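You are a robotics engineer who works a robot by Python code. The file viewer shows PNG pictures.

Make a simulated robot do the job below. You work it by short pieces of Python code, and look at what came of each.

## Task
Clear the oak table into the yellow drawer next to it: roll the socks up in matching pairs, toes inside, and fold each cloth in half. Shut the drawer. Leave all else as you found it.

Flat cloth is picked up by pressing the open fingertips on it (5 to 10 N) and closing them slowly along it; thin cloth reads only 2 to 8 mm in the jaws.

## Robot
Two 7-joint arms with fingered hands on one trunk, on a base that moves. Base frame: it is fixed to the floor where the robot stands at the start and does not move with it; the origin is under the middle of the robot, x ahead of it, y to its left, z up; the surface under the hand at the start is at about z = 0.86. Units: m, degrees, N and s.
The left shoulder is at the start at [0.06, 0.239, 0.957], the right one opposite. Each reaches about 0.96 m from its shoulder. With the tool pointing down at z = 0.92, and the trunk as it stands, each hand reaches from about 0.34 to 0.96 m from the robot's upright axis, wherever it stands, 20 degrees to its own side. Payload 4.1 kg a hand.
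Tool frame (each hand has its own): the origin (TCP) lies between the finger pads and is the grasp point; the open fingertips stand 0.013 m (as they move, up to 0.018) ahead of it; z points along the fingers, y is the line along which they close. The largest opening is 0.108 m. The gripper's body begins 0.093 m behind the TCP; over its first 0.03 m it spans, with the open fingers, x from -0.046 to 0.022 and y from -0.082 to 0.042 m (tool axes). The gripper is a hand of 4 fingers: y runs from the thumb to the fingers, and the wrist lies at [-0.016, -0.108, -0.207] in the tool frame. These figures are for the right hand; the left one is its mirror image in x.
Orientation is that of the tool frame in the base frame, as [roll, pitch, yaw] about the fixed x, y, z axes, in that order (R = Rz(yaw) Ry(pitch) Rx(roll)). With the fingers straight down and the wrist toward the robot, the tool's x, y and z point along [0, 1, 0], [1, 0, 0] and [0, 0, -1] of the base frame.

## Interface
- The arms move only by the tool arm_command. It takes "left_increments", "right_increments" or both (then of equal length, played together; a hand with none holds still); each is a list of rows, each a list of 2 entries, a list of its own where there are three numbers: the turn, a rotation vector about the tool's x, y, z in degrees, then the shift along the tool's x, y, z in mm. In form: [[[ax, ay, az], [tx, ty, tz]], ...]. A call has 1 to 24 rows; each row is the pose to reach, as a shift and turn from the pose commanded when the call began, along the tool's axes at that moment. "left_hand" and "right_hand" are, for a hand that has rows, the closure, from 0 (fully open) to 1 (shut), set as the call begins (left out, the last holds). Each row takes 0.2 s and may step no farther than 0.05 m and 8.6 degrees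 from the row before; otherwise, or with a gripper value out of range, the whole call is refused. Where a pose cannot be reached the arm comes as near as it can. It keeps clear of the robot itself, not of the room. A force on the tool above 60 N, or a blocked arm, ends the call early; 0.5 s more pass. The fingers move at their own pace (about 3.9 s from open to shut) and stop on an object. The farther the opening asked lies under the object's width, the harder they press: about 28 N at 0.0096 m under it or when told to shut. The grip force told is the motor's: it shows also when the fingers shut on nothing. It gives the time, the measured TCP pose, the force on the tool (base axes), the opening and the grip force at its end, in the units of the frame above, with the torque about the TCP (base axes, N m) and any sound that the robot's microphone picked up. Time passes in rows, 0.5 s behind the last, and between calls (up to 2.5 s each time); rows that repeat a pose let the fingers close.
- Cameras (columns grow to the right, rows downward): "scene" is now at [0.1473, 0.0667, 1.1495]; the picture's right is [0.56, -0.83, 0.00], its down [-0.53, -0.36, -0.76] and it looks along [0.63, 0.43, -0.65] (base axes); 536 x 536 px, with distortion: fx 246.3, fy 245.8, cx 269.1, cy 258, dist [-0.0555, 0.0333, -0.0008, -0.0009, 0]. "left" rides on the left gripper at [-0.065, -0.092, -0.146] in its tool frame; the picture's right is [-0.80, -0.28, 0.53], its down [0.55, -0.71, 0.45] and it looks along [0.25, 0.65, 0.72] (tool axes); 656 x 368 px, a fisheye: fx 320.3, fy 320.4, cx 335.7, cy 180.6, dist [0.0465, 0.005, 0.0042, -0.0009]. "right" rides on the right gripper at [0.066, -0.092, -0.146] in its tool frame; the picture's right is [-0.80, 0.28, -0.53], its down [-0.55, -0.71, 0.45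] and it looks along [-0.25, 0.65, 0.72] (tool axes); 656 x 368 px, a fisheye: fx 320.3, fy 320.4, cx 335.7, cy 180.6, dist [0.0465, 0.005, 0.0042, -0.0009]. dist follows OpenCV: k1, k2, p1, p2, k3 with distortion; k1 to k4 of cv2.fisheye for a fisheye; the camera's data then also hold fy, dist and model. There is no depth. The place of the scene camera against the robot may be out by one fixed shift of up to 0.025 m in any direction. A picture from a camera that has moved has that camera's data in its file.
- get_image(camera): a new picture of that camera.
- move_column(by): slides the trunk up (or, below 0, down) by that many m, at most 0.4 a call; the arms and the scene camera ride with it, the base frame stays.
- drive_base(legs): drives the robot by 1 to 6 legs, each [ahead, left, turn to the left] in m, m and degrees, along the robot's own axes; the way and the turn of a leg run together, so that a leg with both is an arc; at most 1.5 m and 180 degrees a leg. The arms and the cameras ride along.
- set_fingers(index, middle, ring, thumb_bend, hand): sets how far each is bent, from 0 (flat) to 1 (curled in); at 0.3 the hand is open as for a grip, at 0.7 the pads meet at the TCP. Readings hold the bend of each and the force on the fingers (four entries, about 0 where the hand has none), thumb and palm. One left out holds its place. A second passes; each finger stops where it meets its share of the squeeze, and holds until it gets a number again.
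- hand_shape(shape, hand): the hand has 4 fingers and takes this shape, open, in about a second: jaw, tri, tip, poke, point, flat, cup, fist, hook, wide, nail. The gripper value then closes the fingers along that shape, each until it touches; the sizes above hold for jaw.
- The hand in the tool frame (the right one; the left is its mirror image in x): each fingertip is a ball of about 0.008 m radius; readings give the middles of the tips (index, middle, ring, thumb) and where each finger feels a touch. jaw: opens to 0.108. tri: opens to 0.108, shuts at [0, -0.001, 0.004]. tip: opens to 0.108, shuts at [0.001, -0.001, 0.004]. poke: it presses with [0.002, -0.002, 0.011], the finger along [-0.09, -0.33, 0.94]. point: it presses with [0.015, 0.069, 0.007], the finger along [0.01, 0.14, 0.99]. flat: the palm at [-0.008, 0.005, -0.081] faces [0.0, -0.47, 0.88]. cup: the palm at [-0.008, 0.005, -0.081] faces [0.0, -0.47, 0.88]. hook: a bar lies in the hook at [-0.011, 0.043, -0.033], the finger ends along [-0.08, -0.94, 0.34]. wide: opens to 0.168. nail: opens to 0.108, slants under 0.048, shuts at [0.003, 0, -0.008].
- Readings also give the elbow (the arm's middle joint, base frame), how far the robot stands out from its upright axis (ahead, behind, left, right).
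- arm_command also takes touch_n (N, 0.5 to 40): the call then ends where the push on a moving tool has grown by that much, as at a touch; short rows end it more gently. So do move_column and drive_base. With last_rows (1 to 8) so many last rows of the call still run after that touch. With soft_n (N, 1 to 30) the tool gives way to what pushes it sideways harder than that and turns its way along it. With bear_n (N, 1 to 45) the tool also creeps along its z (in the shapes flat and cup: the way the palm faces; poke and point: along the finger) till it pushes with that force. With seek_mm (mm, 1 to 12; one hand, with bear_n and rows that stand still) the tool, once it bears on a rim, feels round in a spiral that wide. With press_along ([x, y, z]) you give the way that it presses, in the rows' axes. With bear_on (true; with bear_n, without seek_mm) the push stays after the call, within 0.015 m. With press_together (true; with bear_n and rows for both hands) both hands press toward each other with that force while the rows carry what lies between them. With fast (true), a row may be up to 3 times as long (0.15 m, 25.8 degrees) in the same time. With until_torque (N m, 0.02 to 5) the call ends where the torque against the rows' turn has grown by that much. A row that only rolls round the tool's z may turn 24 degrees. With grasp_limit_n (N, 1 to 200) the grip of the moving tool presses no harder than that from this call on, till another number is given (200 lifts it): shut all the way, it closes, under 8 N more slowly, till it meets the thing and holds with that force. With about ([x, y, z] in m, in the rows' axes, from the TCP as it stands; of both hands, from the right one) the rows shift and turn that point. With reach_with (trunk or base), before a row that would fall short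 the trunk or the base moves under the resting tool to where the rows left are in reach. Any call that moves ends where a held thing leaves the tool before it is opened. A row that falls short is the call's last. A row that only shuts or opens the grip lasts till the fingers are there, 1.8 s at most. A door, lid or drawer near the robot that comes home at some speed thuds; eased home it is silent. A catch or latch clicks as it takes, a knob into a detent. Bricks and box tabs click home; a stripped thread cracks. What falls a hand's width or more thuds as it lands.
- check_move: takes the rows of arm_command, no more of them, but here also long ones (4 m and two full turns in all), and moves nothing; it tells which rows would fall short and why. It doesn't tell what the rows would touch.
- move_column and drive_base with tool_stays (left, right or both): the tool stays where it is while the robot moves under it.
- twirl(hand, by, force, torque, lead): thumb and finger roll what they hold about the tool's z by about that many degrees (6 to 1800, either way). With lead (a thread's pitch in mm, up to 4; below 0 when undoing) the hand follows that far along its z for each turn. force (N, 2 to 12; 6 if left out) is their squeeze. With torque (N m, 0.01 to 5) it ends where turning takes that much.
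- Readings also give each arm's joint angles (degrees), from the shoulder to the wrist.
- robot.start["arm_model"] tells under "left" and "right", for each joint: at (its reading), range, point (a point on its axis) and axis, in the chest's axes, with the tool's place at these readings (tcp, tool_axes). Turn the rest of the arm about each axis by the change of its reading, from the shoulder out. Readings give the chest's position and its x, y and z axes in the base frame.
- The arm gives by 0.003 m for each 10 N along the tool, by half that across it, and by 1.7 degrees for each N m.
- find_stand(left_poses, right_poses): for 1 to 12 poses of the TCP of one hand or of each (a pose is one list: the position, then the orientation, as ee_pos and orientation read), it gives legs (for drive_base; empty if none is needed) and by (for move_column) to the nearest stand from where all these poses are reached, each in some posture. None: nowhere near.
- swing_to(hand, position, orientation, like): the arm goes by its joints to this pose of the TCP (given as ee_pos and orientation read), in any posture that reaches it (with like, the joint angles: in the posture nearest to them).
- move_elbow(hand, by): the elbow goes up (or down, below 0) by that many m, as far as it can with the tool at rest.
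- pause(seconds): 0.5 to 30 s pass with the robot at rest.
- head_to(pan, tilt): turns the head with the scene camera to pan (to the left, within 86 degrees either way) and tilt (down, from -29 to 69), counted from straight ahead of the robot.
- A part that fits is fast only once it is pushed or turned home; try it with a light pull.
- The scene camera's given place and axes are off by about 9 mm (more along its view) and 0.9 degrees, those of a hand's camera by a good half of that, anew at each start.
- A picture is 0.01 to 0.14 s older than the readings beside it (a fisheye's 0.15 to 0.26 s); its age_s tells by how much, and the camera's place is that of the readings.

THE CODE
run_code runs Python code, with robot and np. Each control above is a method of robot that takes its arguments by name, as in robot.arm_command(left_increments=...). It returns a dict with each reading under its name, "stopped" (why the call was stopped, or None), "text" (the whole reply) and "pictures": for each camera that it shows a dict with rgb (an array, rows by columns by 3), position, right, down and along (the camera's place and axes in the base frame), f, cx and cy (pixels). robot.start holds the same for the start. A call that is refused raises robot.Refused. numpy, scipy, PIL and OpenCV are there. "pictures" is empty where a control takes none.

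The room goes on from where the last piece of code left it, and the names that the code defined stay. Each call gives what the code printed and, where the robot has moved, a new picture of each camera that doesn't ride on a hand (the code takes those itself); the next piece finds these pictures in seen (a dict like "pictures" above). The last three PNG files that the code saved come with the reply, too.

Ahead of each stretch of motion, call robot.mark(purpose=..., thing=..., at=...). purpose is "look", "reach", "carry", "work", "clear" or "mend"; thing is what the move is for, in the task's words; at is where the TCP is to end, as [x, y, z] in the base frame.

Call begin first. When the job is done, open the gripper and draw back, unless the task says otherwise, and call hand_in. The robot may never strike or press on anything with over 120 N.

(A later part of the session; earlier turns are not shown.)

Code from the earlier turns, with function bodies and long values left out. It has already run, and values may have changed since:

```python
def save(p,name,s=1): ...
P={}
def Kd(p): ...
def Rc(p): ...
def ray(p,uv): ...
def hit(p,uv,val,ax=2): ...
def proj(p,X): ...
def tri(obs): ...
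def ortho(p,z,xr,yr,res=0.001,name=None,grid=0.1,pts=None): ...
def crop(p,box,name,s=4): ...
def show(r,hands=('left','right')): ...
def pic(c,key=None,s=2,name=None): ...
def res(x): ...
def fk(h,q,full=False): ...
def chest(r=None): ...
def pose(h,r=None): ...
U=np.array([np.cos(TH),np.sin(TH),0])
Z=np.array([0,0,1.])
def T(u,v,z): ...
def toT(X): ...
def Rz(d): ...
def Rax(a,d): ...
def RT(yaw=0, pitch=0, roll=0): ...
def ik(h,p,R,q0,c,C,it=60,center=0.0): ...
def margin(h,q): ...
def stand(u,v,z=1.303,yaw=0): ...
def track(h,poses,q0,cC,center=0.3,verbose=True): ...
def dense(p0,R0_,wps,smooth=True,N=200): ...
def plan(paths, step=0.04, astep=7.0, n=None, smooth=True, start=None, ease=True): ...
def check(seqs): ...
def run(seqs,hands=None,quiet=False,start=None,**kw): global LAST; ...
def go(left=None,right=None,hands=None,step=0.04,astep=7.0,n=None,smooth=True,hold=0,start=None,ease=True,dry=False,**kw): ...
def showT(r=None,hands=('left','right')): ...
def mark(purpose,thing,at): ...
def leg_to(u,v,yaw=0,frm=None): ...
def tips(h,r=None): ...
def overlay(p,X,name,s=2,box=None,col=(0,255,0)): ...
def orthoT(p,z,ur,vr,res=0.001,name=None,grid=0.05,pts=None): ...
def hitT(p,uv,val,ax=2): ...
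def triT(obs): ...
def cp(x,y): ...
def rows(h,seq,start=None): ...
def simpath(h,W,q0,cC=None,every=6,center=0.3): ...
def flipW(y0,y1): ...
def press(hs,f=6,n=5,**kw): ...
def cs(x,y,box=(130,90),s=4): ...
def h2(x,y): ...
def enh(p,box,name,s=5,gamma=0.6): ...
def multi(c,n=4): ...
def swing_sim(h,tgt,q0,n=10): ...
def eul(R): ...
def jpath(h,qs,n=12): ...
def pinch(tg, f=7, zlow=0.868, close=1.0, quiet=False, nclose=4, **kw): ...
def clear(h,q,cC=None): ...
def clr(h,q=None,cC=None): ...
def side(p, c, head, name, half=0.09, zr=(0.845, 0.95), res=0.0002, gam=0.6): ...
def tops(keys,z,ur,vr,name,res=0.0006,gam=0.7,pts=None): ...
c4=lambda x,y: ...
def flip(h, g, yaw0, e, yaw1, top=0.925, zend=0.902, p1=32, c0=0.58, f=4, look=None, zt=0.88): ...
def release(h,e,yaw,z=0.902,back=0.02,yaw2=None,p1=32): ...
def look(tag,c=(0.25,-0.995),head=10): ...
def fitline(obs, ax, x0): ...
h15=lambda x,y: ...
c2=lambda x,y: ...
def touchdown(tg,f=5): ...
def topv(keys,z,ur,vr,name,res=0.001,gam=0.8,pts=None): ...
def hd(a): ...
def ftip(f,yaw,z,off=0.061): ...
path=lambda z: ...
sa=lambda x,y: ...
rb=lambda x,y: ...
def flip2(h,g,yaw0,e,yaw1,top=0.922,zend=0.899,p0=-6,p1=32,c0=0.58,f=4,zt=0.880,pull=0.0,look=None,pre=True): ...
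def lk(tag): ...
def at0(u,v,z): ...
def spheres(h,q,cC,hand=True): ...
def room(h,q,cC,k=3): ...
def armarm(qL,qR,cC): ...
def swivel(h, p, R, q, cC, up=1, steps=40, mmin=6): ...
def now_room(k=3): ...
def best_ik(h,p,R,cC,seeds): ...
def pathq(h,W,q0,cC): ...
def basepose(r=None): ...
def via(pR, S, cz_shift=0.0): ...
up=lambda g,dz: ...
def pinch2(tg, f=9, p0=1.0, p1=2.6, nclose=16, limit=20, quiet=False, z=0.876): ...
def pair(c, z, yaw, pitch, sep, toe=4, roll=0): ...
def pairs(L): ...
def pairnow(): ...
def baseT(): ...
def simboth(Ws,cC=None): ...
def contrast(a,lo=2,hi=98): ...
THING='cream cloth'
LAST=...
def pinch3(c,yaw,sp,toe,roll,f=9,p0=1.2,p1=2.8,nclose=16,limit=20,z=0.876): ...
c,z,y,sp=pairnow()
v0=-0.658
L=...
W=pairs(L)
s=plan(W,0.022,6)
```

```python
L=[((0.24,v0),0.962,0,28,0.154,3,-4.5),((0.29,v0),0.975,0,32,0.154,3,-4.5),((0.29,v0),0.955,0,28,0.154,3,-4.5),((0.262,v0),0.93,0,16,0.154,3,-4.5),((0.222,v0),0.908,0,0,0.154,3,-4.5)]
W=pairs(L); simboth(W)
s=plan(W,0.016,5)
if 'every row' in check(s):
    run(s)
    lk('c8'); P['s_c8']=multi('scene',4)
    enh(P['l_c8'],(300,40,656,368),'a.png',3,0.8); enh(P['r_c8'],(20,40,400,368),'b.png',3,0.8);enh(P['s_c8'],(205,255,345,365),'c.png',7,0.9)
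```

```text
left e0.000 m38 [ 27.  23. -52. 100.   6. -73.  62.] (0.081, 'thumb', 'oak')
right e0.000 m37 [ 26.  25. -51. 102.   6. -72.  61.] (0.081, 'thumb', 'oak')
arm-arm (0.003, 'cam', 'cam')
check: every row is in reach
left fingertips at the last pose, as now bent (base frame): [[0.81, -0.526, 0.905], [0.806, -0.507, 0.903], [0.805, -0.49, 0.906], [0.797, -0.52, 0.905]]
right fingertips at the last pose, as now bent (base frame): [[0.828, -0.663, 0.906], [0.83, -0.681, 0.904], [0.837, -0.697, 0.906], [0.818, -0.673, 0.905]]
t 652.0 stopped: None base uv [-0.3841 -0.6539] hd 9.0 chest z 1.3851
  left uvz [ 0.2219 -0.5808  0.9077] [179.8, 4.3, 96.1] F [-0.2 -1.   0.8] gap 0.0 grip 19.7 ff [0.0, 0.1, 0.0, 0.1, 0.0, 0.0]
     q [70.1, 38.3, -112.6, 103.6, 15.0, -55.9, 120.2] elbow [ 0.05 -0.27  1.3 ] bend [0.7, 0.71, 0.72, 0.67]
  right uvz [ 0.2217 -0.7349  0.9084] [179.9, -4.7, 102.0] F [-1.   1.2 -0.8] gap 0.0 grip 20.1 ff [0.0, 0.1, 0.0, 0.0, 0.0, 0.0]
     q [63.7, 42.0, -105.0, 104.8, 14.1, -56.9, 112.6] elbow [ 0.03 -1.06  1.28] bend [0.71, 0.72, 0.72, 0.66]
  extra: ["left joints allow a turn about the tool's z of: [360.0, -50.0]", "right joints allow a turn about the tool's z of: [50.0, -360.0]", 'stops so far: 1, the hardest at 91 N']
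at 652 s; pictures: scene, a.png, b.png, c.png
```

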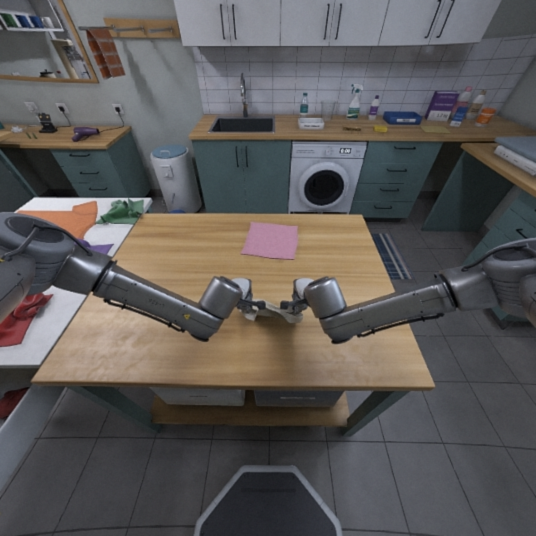

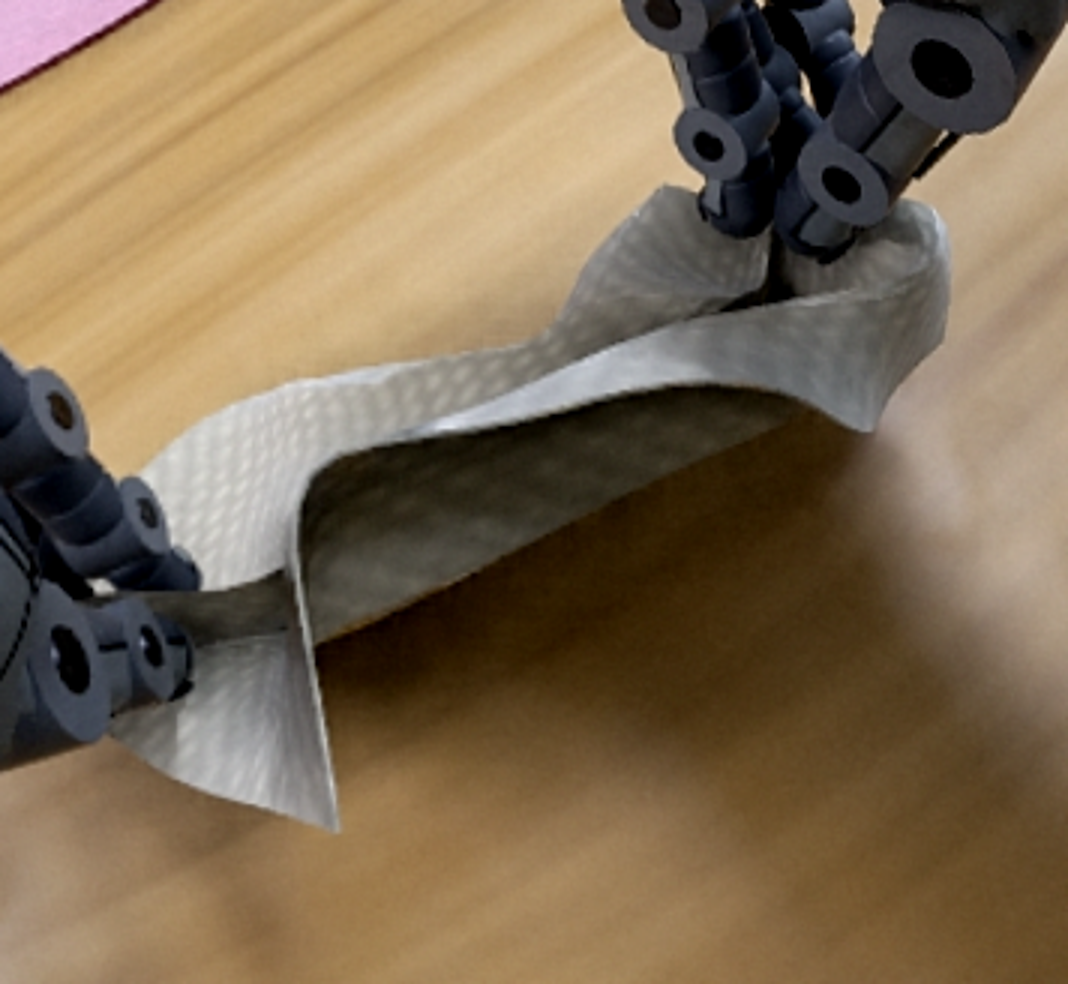

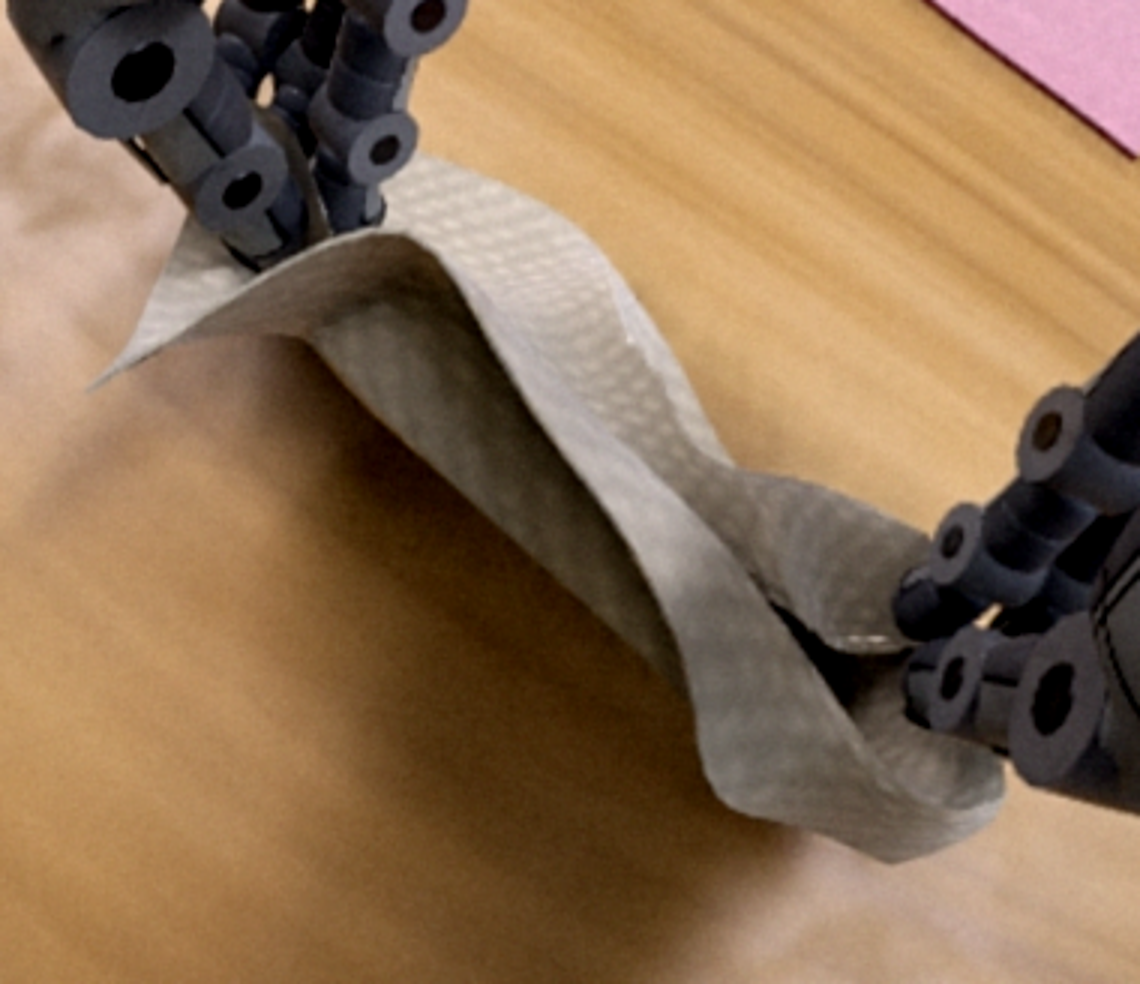

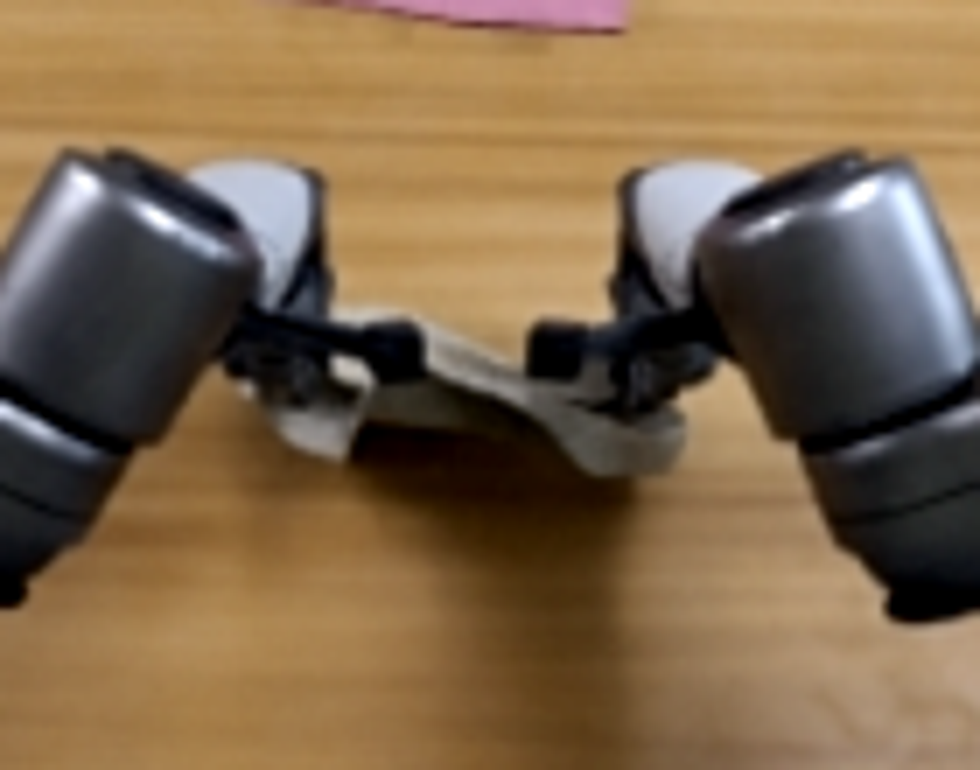

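```python
L=[((0.195,v0),0.895,0,0,0.154,4,-4.5),((0.178,v0),0.881,0,2,0.154,4,-4.5)]
go(**pairs(L),step=0.012,quiet=True)
a=pairs([((0.178,v0),0.868,0,2,0.154,4,-4.5)])
go(**a,step=0.004,ease=False,smooth=False,touch_n=5,quiet=True); print([np.round(toT(pose(h)[0]),4) for h in a],LAST['stopped'])
s={h:[pose(h)]*14 for h in a}
run(s,hands={'left':0.2,'right':0.2},bear_n=3)
lk('c9'); P['s_c9']=multi('scene',4)
enh(P['l_c9'],(300,40,656,368),'a.png',3,0.8); enh(P['r_c9'],(20,40,400,368),'b.png',3,0.8);enh(P['s_c9'],(205,265,345,375),'c.png',7,0.9)
```

```text
[array([ 0.1784, -0.5811,  0.8753]), array([ 0.1783, -0.7348,  0.8744])] stopped in row 4 (left hand): the force on the tool changed by as much as was asked; the commanded pose now lies on the row's line, as far along as the tool got
t 659.3 stopped: None base uv [-0.3841 -0.6539] hd 9.0 chest z 1.3857
  left uvz [ 0.1785 -0.581   0.8739] [178.5, 4.3, 95.0] F [-0.   0.5  4.6] gap 0.0862 grip 0.1 ff [0.1, 0.0, 0.1, 0.0, 0.0, 0.0]
     q [64.0, 37.5, -113.3, 104.9, 6.4, -59.8, 122.9] elbow [ 0.03 -0.26  1.26] bend [0.38, 0.38, 0.38, 0.37]
  right uvz [ 0.1773 -0.7352  0.8739] [178.4, -4.1, 103.2] F [-0.7  0.   1.8] gap 0.0859 grip 0.0 ff [0.0, 0.0, 0.0, 0.1, 0.1, 0.0]
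     q [57.6, 41.2, -106.2, 106.0, 4.8, -60.3, 115.4] elbow [ 0.01 -1.07  1.24] bend [0.38, 0.38, 0.38, 0.38]
  extra: ['left_mean force: [0.16, 0.25, 2.39]', 'right_mean force: [-0.69, -0.49, 2.72]', "left joints allow a turn about the tool's z of: [360.0, -60.0]", "right joints allow a turn about the tool's z of: [60.0, -360.0]", 'stops so far: 1, the hardest at 91 N']
at 659 s; pictures: scene, a.png, b.png, c.png
```

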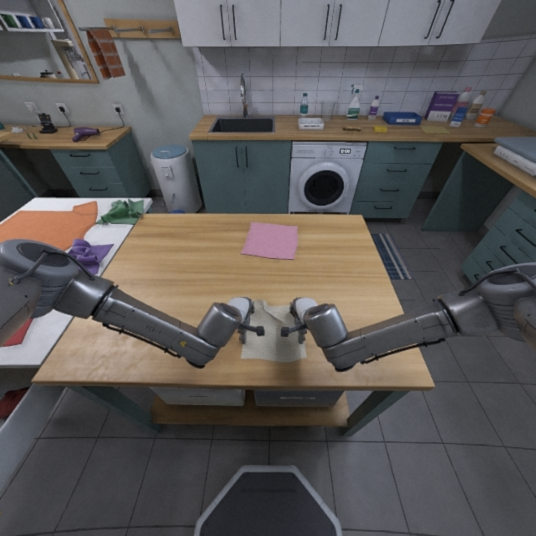

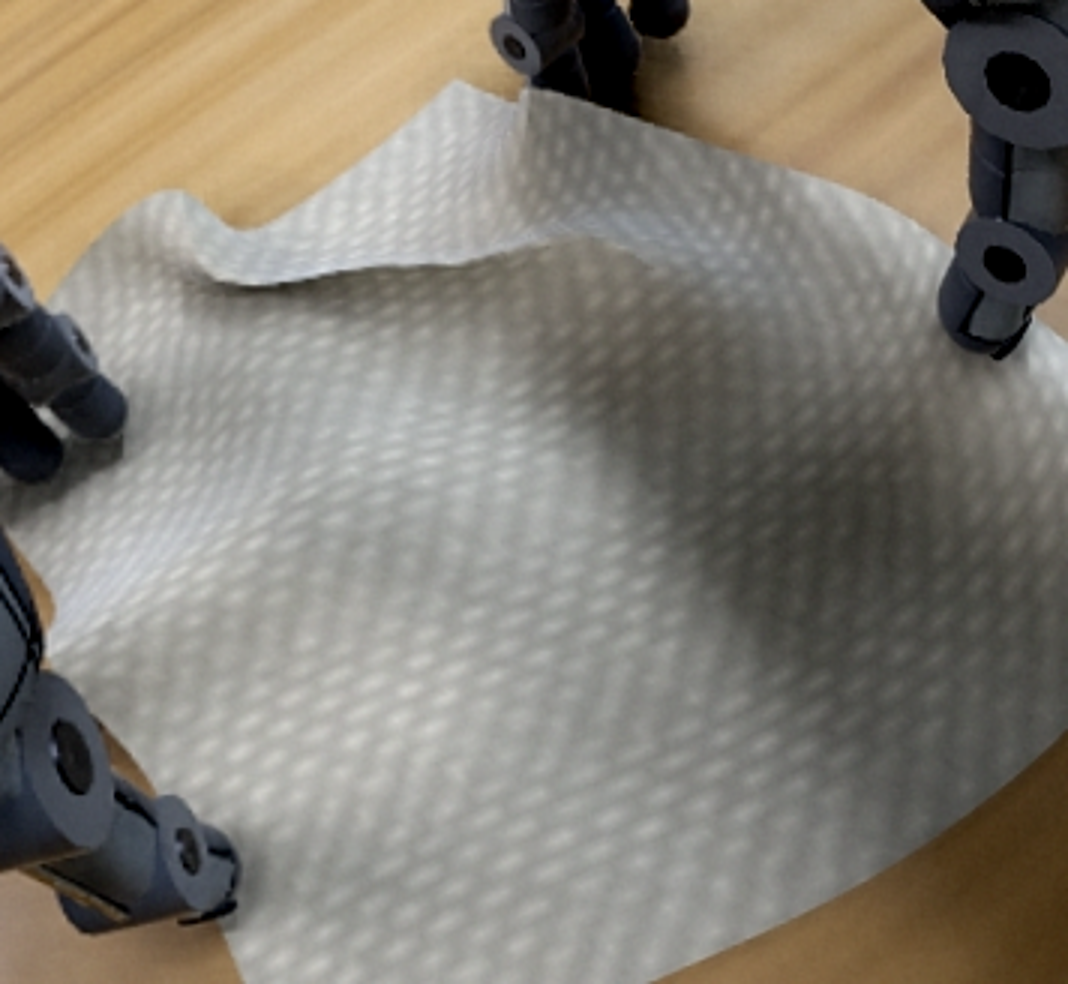

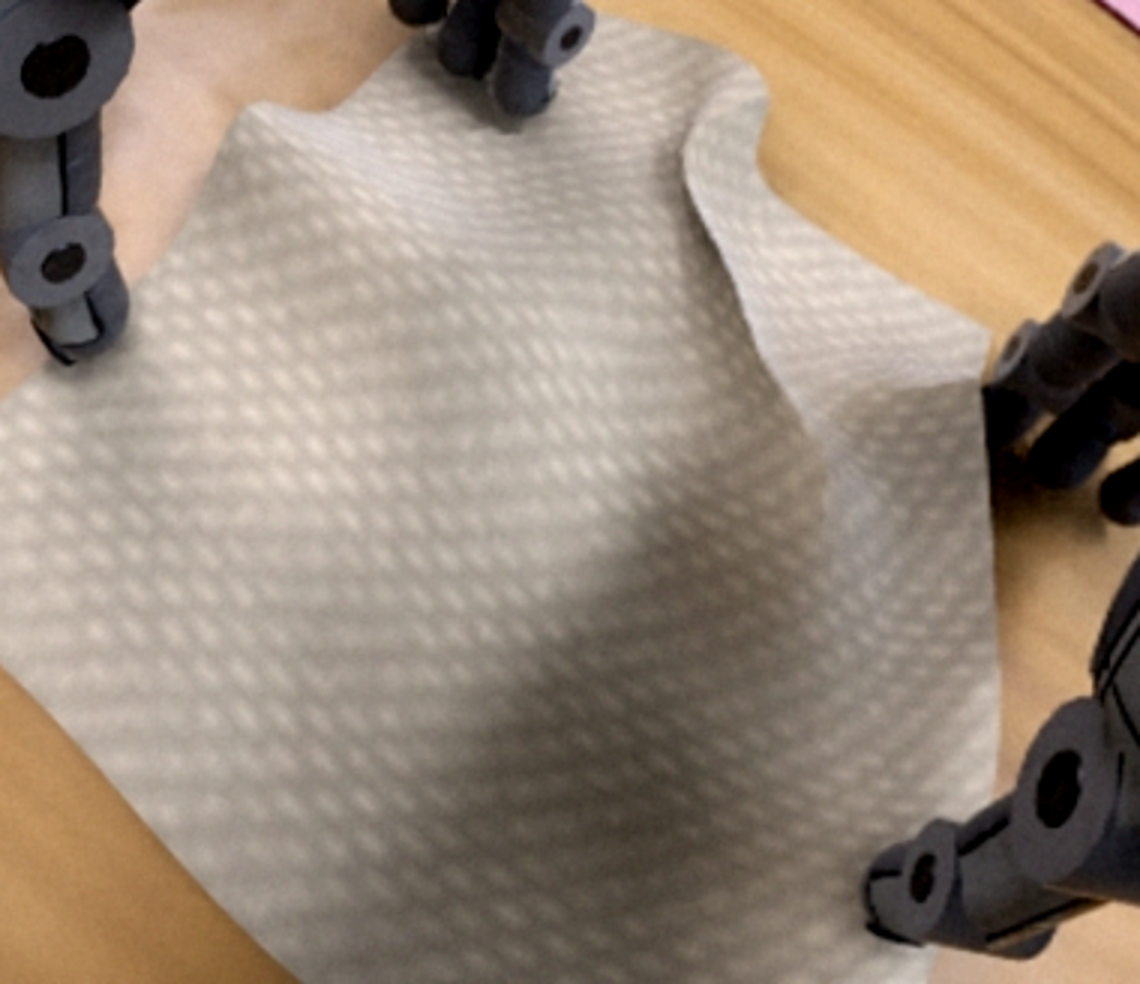

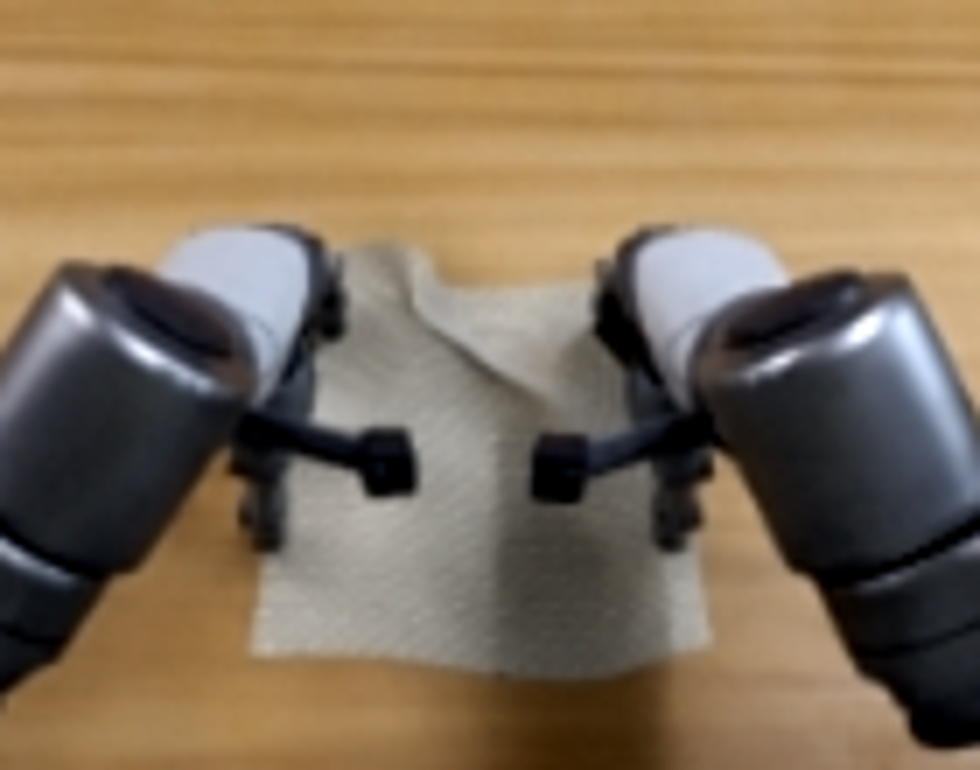

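```python
topv(['l_c9','r_c9','s_c9'],0.86,(-0.05,0.33),(-0.82,-0.5),'c.png',res=0.0007)
b,_=baseT()
for ub in (b[0],-0.47,-0.53):
  for zc in (1.385,1.25):
    cC=stand(ub,b[1],zc)
    for pit in (55,70,85):
        du=ub-b[0]
        W=pairs([((0.08+du,v0),0.93,0,15,0.16,3,-3),((-0.03,v0),0.90,0,pit-15,0.16,2,-3),((-0.018,v0),0.857,0,pit,0.16,0,-3)])
        h='left'; p,R=pose(h)
        o,e,m=pathq(h,[(p+du*U+(zc-1.385)*Z,R)]+W[h],LAST[h+'_joint angles'],cC)
        print(round(ub,2),zc,pit,'e%.3f m%.0f'%(e,m),np.round(o[-1]),room(h,o[-1],cC,2))
print(robot.start['arm_model']['left'].keys() if hasattr(robot.start['arm_model']['left'],'keys') else '', [j['range'] for j in robot.start['arm_model']['left']['joints']] if 'joints' in robot.start['arm_model']['left'] else '')
```

```text
-0.38 1.385 55 e0.000 m24 [ -4.  27. -72.  86. -99. -73. 126.] [(0.063, 'fing', 'oak'), (0.071, 'thumb', 'oak')]
-0.38 1.385 70 e0.000 m24 [  -0.   24.  -76.   71. -109.  -86.  136.] [(0.066, 'thumb', 'oak'), (0.068, 'fing', 'oak')]
-0.38 1.385 85 e0.000 m18 [  -0.   16.  -68.   55. -124.  -97.  147.] [(0.058, 'thumb', 'oak'), (0.072, 'fing', 'oak')]
-0.38 1.25 55 e0.000 m8 [-14.  29. -63. 112. -96. -61. 104.] [(0.063, 'fing', 'oak'), (0.071, 'thumb', 'oak')]
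-0.38 1.25 70 e0.000 m9 [  -4.   31.  -71.  102. -108.  -76.  117.] [(0.066, 'thumb', 'oak'), (0.068, 'fing', 'oak')]
-0.38 1.25 85 e0.000 m9 [  -0.   29.  -71.   90. -119.  -86.  126.] [(0.058, 'thumb', 'oak'), (0.072, 'fing', 'oak')]
-0.47 1.385 55 e0.000 m24 [  2.  25. -67.  81. -95. -66. 127.] [(0.063, 'fing', 'oak'), (0.071, 'thumb', 'oak')]
-0.47 1.385 70 e0.000 m24 [   9.   22.  -77.   67. -101.  -84.  139.] [(0.066, 'thumb', 'oak'), (0.068, 'fing', 'oak')]
-0.47 1.385 85 e0.000 m19 [  10.   15.  -72.   48. -113.  -96.  150.] [(0.058, 'thumb', 'oak'), (0.072, 'fing', 'oak')]
-0.47 1.25 55 e0.000 m9 [-10.  23. -52. 108. -92. -49. 102.] [(0.063, 'fing', 'oak'), (0.071, 'thumb', 'oak')]
-0.47 1.25 70 e0.000 m9 [   2.   29.  -65.   97. -102.  -69.  119.] [(0.066, 'thumb', 'oak'), (0.068, 'fing', 'oak')]
-0.47 1.25 85 e0.000 m9 [   8.   28.  -70.   85. -112.  -84.  129.] [(0.058, 'thumb', 'oak'), (0.072, 'fing', 'oak')]
-0.53 1.385 55 e0.000 m24 [  7.  23. -64.  76. -93. -61. 129.] [(0.063, 'fing', 'oak'), (0.071, 'thumb', 'oak')]
-0.53 1.385 70 e0.000 m24 [ 15.  21. -77.  61. -96. -82. 142.] [(0.066, 'thumb', 'oak'), (0.068, 'fing', 'oak')]
-0.53 1.385 85 e0.000 m18 [  18.   12.  -77.   40. -105.  -96.  154.] [(0.058, 'thumb', 'oak'), (0.072, 'fing', 'oak')]
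-0.53 1.25 55 e0.000 m9 [ -5.  19. -46. 103. -88. -44. 101.] [(0.063, 'fing', 'oak'), (0.071, 'thumb', 'oak')]
-0.53 1.25 70 e0.000 m9 [   7.   27.  -61.   92. -100.  -65.  121.] [(0.066, 'thumb', 'oak'), (0.068, 'fing', 'oak')]
-0.53 1.25 85 e0.000 m9 [  15.   27.  -70.   79. -107.  -83.  132.] [(0.058, 'thumb', 'oak'), (0.072, 'fing', 'oak')]
dict_keys(['at', 'range', 'point', 'axis', 'slides', 'tcp', 'tool_axes'])
at 659 s; pictures: c.png
```

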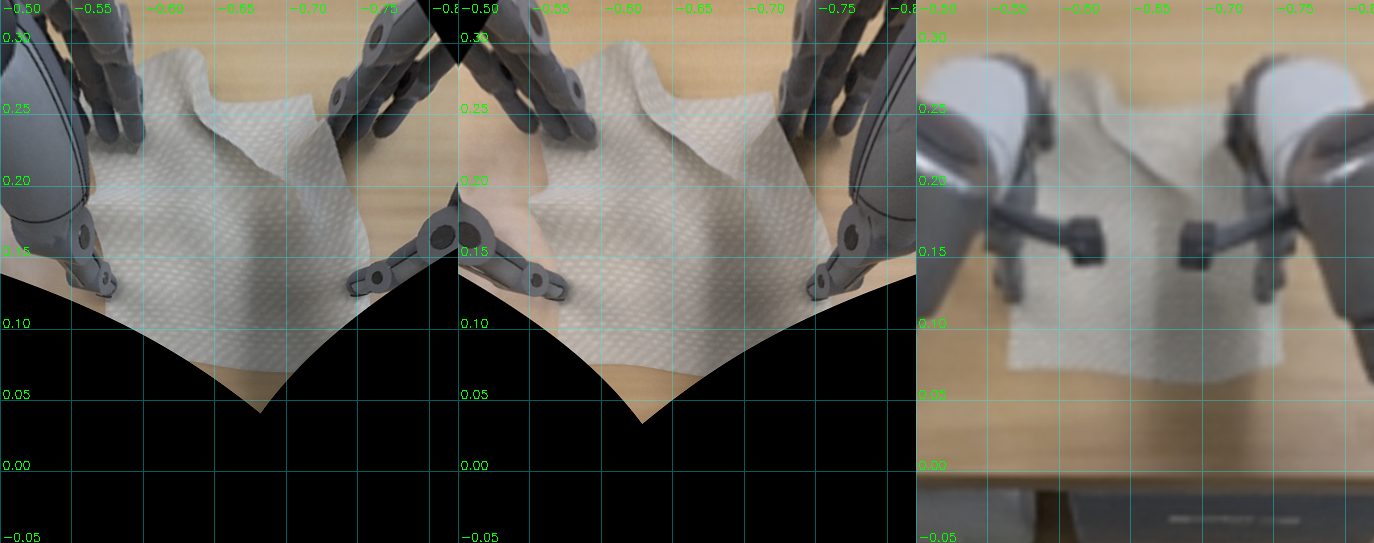

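```python
mark('work',THING,T(0.067,v0,0.874))
a={h:[(pose(h)[0]-0.111*U,pose(h)[1])] for h in ('left','right')}
s=plan(a,n=13)
if 'every row' in check(s):
    run(s,bear_n=3.5)
    lk('c10'); P['s_c10']=multi('scene',4)
    topv(['l_c10','r_c10','s_c10'],0.86,(-0.08,0.25),(-0.82,-0.5),'c.png',res=0.0007)
    sep3=0.158; r3=-6
    W=pairs([((0.058,v0),0.90,0,10,0.156,3,-5),((-0.025,v0),0.91,0,38,sep3,1,r3),((-0.07,v0),0.878,0,62,sep3,0,r3),((-0.022,v0),0.853,0,65,sep3,0,r3)])
    simboth(W); go(**W,step=0.03,dry=True)
```

```text
check: every row is in reach
left fingertips at the last pose, as now bent (base frame): [[0.706, -0.547, 0.87], [0.705, -0.528, 0.868], [0.704, -0.51, 0.871], [0.604, -0.541, 0.866]]
right fingertips at the last pose, as now bent (base frame): [[0.725, -0.674, 0.87], [0.731, -0.693, 0.869], [0.735, -0.71, 0.87], [0.631, -0.712, 0.867]]
t 662.4 stopped: None base uv [-0.3841 -0.6539] hd 9.0 chest z 1.3857
  left uvz [ 0.0659 -0.5808  0.8742] [178.6, 4.3, 95.0] F [1.9 0.2 5.3] gap 0.0881 grip 0.0 ff [0.0, 0.0, 0.1, 0.1, 0.0, 0.0]
     q [55.6, 38.7, -114.3, 118.6, -2.7, -75.5, 124.3] elbow [-0.   -0.24  1.22] bend [0.38, 0.38, 0.38, 0.36]
  right uvz [ 0.0664 -0.7355  0.8742] [178.5, -4.1, 103.3] F [-1.4 -2.1  6.3] gap 0.0811 grip 3.2 ff [0.1, 0.0, 0.0, 0.1, 0.0, 0.0]
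     q [48.7, 42.7, -107.3, 119.3, -5.1, -74.4, 116.6] elbow [-0.03 -1.09  1.2 ] bend [0.43, 0.41, 0.43, 0.39]
  extra: ["left joints allow a turn about the tool's z of: [360.0, -70.0]", "right joints allow a turn about the tool's z of: [70.0, -360.0]", 'stops so far: 1, the hardest at 91 N']
left e0.000 m26 [   1.   26.  -79.   76. -104.  -84.  135.] (0.05, 'thumb', 'oak')
right e0.000 m24 [   1.   28.  -79.   77. -104.  -84.  136.] (0.05, 'thumb', 'oak')
arm-arm (0.005, 'cam', 'cam')
rows 11
check: every row is in reach
left fingertips at the last pose, as now bent (base frame): [[0.593, -0.56, 0.894], [0.592, -0.541, 0.894], [0.588, -0.523, 0.896], [0.548, -0.552, 0.801]]
right fingertips at the last pose, as now bent (base frame): [[0.611, -0.698, 0.888], [0.616, -0.716, 0.889], [0.616, -0.734, 0.885], [0.576, -0.717, 0.806]]
at 663 s; pictures: scene, c.png
```

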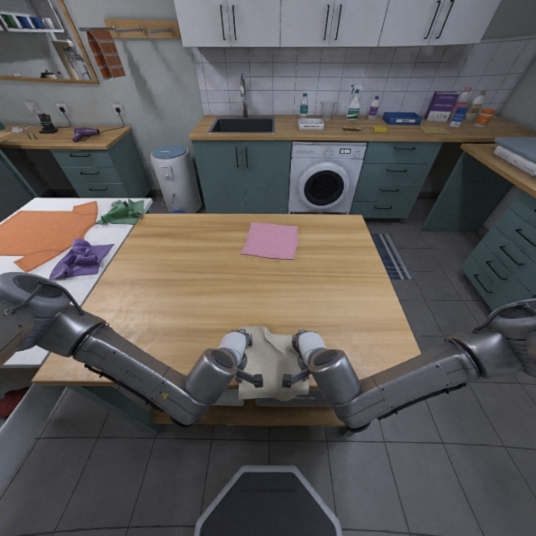

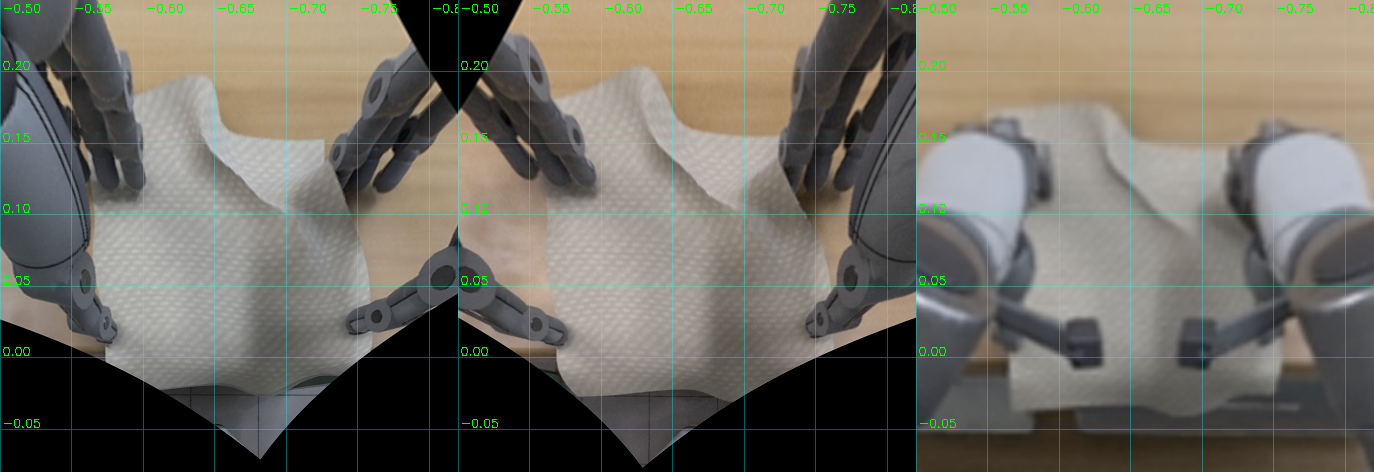

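```python
mark('reach',THING,T(-0.022,v0,0.853))
W=pairs([((0.06,v0),0.90,0,9,0.156,3,-5),((-0.025,v0),0.912,0,38,sep3,1,r3),((-0.075,v0),0.875,0,60,sep3,0,r3)])
go(**W,step=0.025,astep=6)
lk('c11'); P['s_c11']=multi('scene',4)
save(P['l_c11'],'a.png',1.6); save(P['r_c11'],'b.png',1.6); enh(P['s_c11'],(205,305,345,425),'c.png',7,0.9)
```

```text
t 666.0 stopped: None base uv [-0.3842 -0.6538] hd 9.0 chest z 1.3862
  left uvz [-0.0729 -0.5785  0.8713] [119.4, 3.2, 93.4] F [-0.5  0.4  0.5] gap 0.084 grip 0.0 ff [0.1, 0.0, 0.0, 0.0, 0.0, 0.0]
     q [16.1, 26.8, -111.0, 84.9, -81.5, -106.3, 128.2] elbow [-0.21 -0.27  1.04] bend [0.38, 0.38, 0.38, 0.39]
  right uvz [-0.0749 -0.7365  0.8721] [119.4, -3.3, 104.5] F [-1.4  2.6 -0.8] gap 0.0858 grip 0.0 ff [0.1, 0.0, 0.0, 0.0, 0.0, 0.1]
     q [12.3, 30.3, -105.8, 86.0, -86.1, -102.3, 129.0] elbow [-0.24 -1.05  1.05] bend [0.38, 0.38, 0.38, 0.38]
  extra: ["left joints allow a turn about the tool's z of: [240.0, -70.0]", "right joints allow a turn about the tool's z of: [70.0, -260.0]", 'stops so far: 1, the hardest at 91 N']
at 666 s; pictures: scene, a.png, b.png, c.png
```

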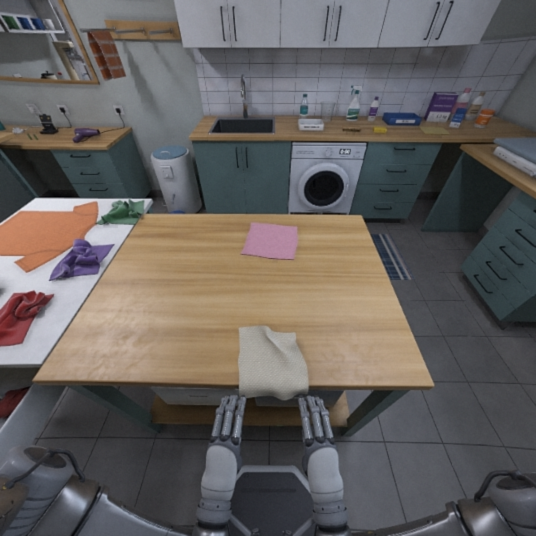

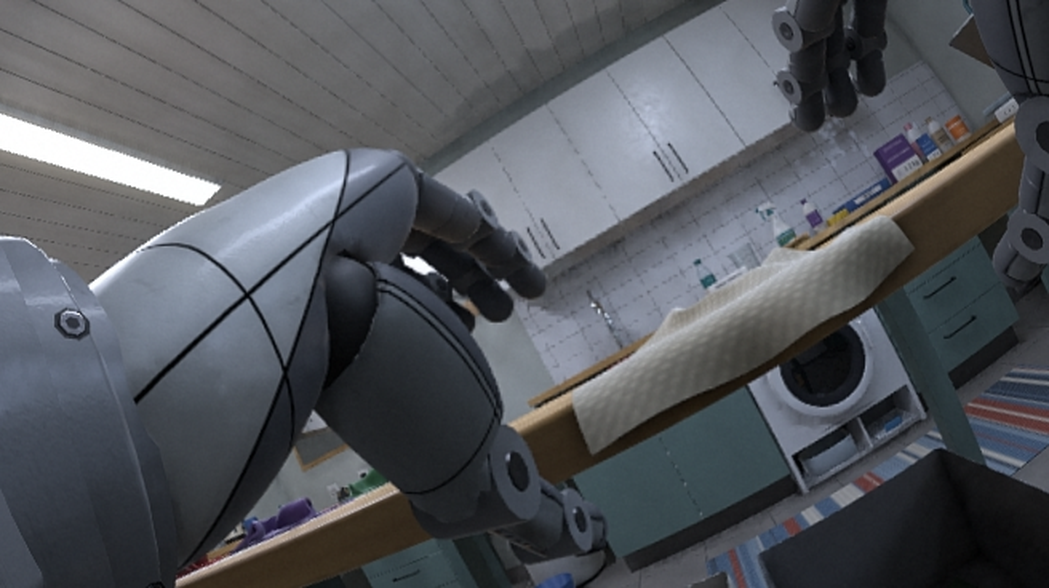

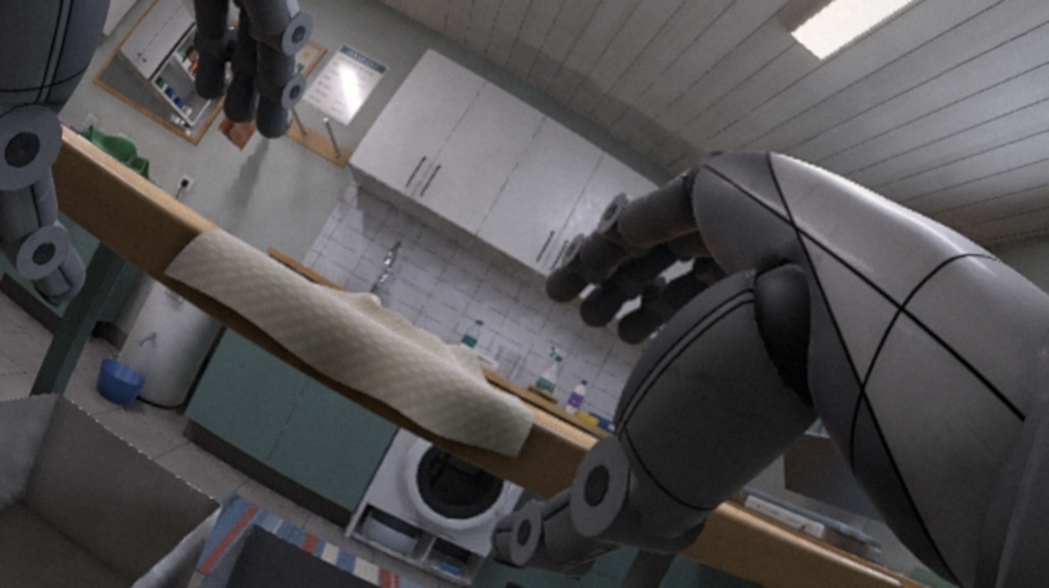

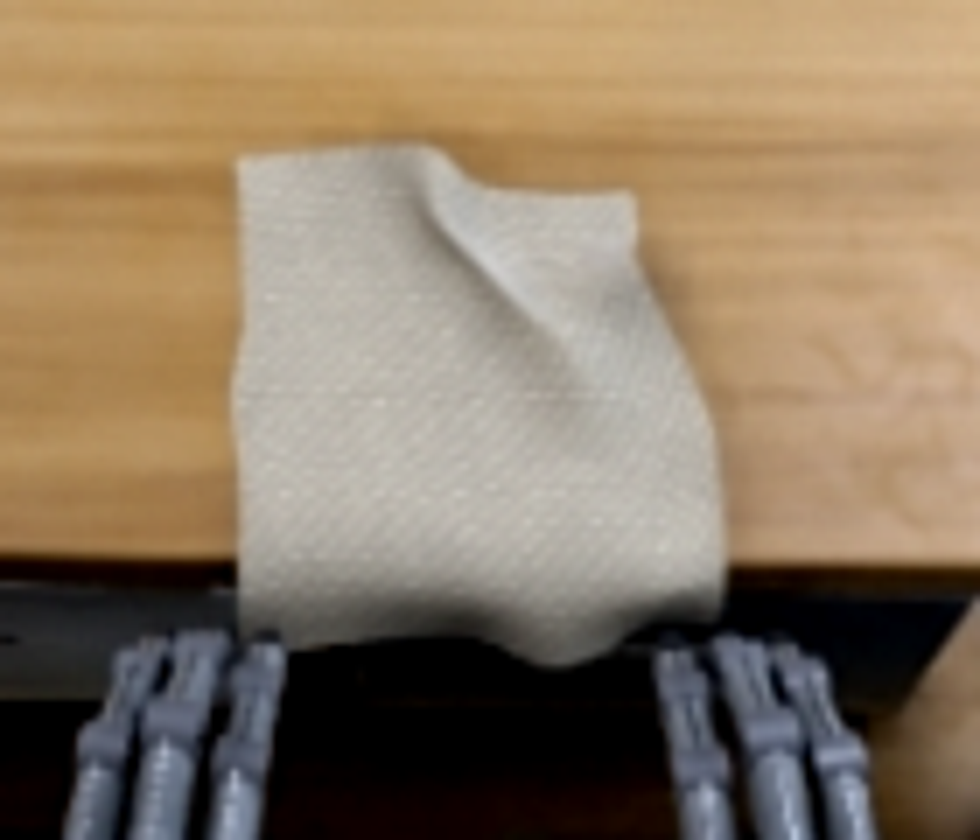

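```python
for a,b_ in (((591,455),(164,273)),((915,249),(517,457)),((572,395),(216,228)),((888,218),(535,410))):
    print(triT([(P['l_c11'],np.array(a)/1.6),(P['r_c11'],np.array(b_)/1.6)]))
# table edges, as seen by each camera on the plane u=0
for k,pp in (('l_c11',[[520,418],[560,398],[930,190],[980,142],[555,478],[940,245]]),('r_c11',[[100,150],[180,205],[560,420],[100,240],[540,492]])):
    print(k,np.round(hitT(P[k],np.array(pp)/1.6,0.0,0),4))
enh(P['l_c11'],(330,110,600,310),'a.png',4,0.7); enh(P['r_c11'],(80,120,360,310),'b.png',4,0.7)
for h in ('left','right'): print(np.round(toT(tips(h)),4))
```

```text
(array([-0.0307, -0.5763,  0.8357]), [0.0007, 0.0007])
(array([ 0.0049, -0.764 ,  0.8383]), [0.0006, 0.0006])
(array([-0.0047, -0.5758,  0.8634]), [0.0004, 0.0004])
(array([ 0.0095, -0.762 ,  0.8616]), [0.0021, 0.0021])
l_c11 [[ 0.     -0.5454  0.8648]
 [-0.     -0.5687  0.8644]
 [ 0.     -0.787   0.86  ]
 [ 0.     -0.8323  0.8662]
 [ 0.     -0.547   0.8295]
 [ 0.     -0.7753  0.834 ]]
r_c11 [[ 0.     -0.4866  0.8647]
 [ 0.     -0.5493  0.8638]
 [ 0.     -0.7738  0.8651]
 [ 0.     -0.5174  0.8257]
 [ 0.     -0.7824  0.8269]]
[[-0.0451 -0.5875  0.9127]
 [-0.043  -0.5682  0.9121]
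 [-0.044  -0.551   0.9145]
 [-0.0957 -0.5732  0.8256]]
[[-0.0472 -0.7274  0.9147]
 [-0.0449 -0.7459  0.9138]
 [-0.0459 -0.7647  0.9142]
 [-0.0969 -0.7428  0.8253]]
at 666 s; pictures: a.png, b.png
```

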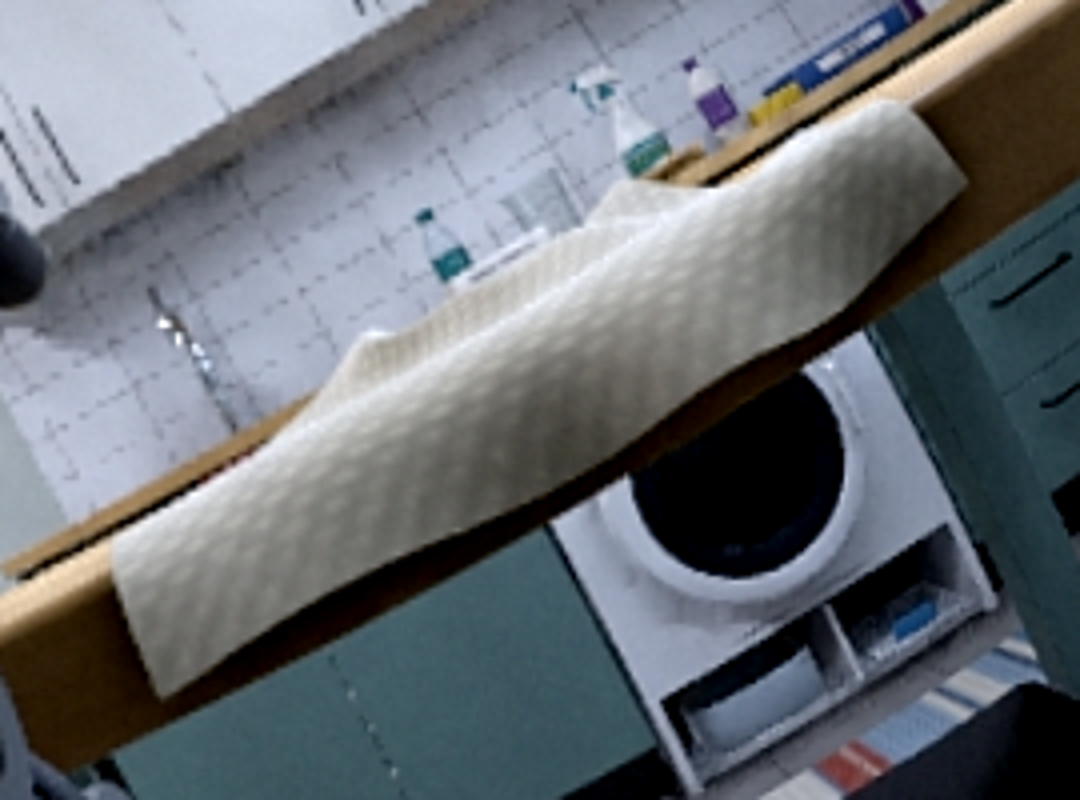

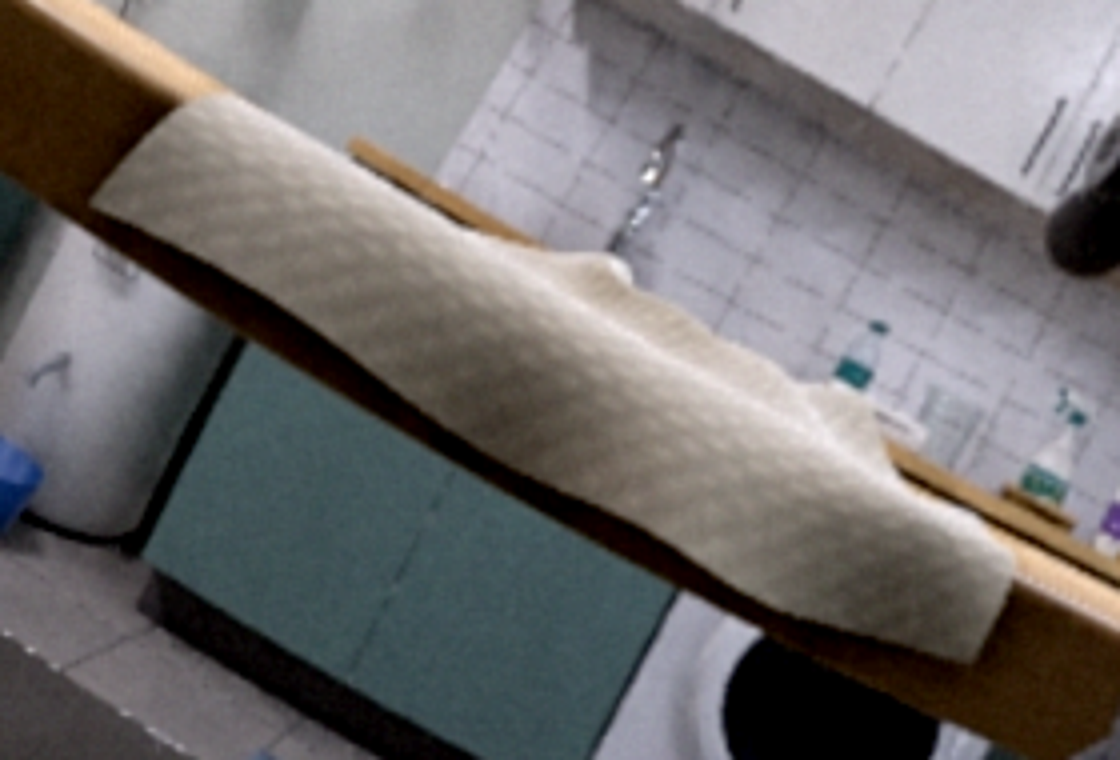

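```python
sc=np.array([[245,645],[300,648],[350,642],[420,636],[480,640],[520,658],[555,667],[600,652],[630,628],[680,622],[720,615]])/7+[205,305]-0.5+1/14
print(np.round(hitT(P['s_c11'],sc,0.837),4))
print('edge',np.round(hitT(P['s_c11'],np.array([[150,556],[200,557],[780,566],[850,567]])/7+[205,305]-0.5+1/14,0.858),4))
print('edge low',np.round(hitT(P['s_c11'],np.array([[150,586],[200,587],[780,596],[850,597]])/7+[205,305]-0.5+1/14,0.826),4))
print(toT(P['s_c11']['position']))
hl=np.array([[163,698],[260,632],[400,555],[520,512],[620,455],[700,395],[780,345],[840,310],[880,268],[968,182]])/4+[330,110]-0.375
hr=np.array([[92,207],[200,255],[300,315],[400,400],[500,462],[600,510],[680,548],[740,595],[850,635],[972,660]])/4+[80,120]-0.375
from scipy.interpolate import interp1d
fr=interp1d(np.arange(len(hr)),hr,axis=0)(np.linspace(0,len(hr)-1,150))
for q in hl:
    best=min(((triT([(P['l_c11'],q),(P['r_c11'],w)])) for w in fr),key=lambda r:sum(r[1]) + (1 if not(-0.07<r[0][0]<0.02) else 0))
    print(np.round(best[0],4),best[1])
tops(['l_c10','r_c10'],0.857,(-0.05,0.05),(-0.82,-0.5),'c.png',res=0.0004)
```

```text
[[-0.0269 -0.5678  0.837 ]
 [-0.0279 -0.5893  0.837 ]
 [-0.0257 -0.6087  0.837 ]
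 [-0.0235 -0.6359  0.837 ]
 [-0.0249 -0.6593  0.837 ]
 [-0.0314 -0.6747  0.837 ]
 [-0.0346 -0.6882  0.837 ]
 [-0.0293 -0.7059  0.837 ]
 [-0.0207 -0.7181  0.837 ]
 [-0.0186 -0.7379  0.837 ]
 [-0.0161 -0.7539  0.837 ]]
edge [[-0.0007 -0.5304  0.858 ]
 [-0.001  -0.5499  0.858 ]
 [-0.0044 -0.7761  0.858 ]
 [-0.005  -0.8034  0.858 ]]
edge low [[-0.0023 -0.5265  0.826 ]
 [-0.0025 -0.5467  0.826 ]
 [-0.0061 -0.7804  0.826 ]
 [-0.0067 -0.8086  0.826 ]]
[-0.2236 -0.6484  1.5724]
[ 0.0125 -0.5669  0.8302] [0.0, 0.0]
[ 0.0116 -0.5914  0.8331] [0.0003, 0.0003]
[-0.0698 -0.625   0.8438] [0.0004, 0.0004]
[-0.0538 -0.6437  0.8391] [0.0, 0.0]
[ 0.0085 -0.6716  0.8298] [0.0002, 0.0002]
[ 0.0141 -0.6931  0.8307] [0.0006, 0.0006]
[-0.0502 -0.6924  0.8395] [0.0005, 0.0005]
[-0.0683 -0.697   0.8418] [0.0003, 0.0003]
[ 0.0199 -0.7435  0.8316] [0.0012, 0.0012]
[ 0.0015 -0.7622  0.8392] [0.0005, 0.0005]
at 666 s; pictures: c.png
```

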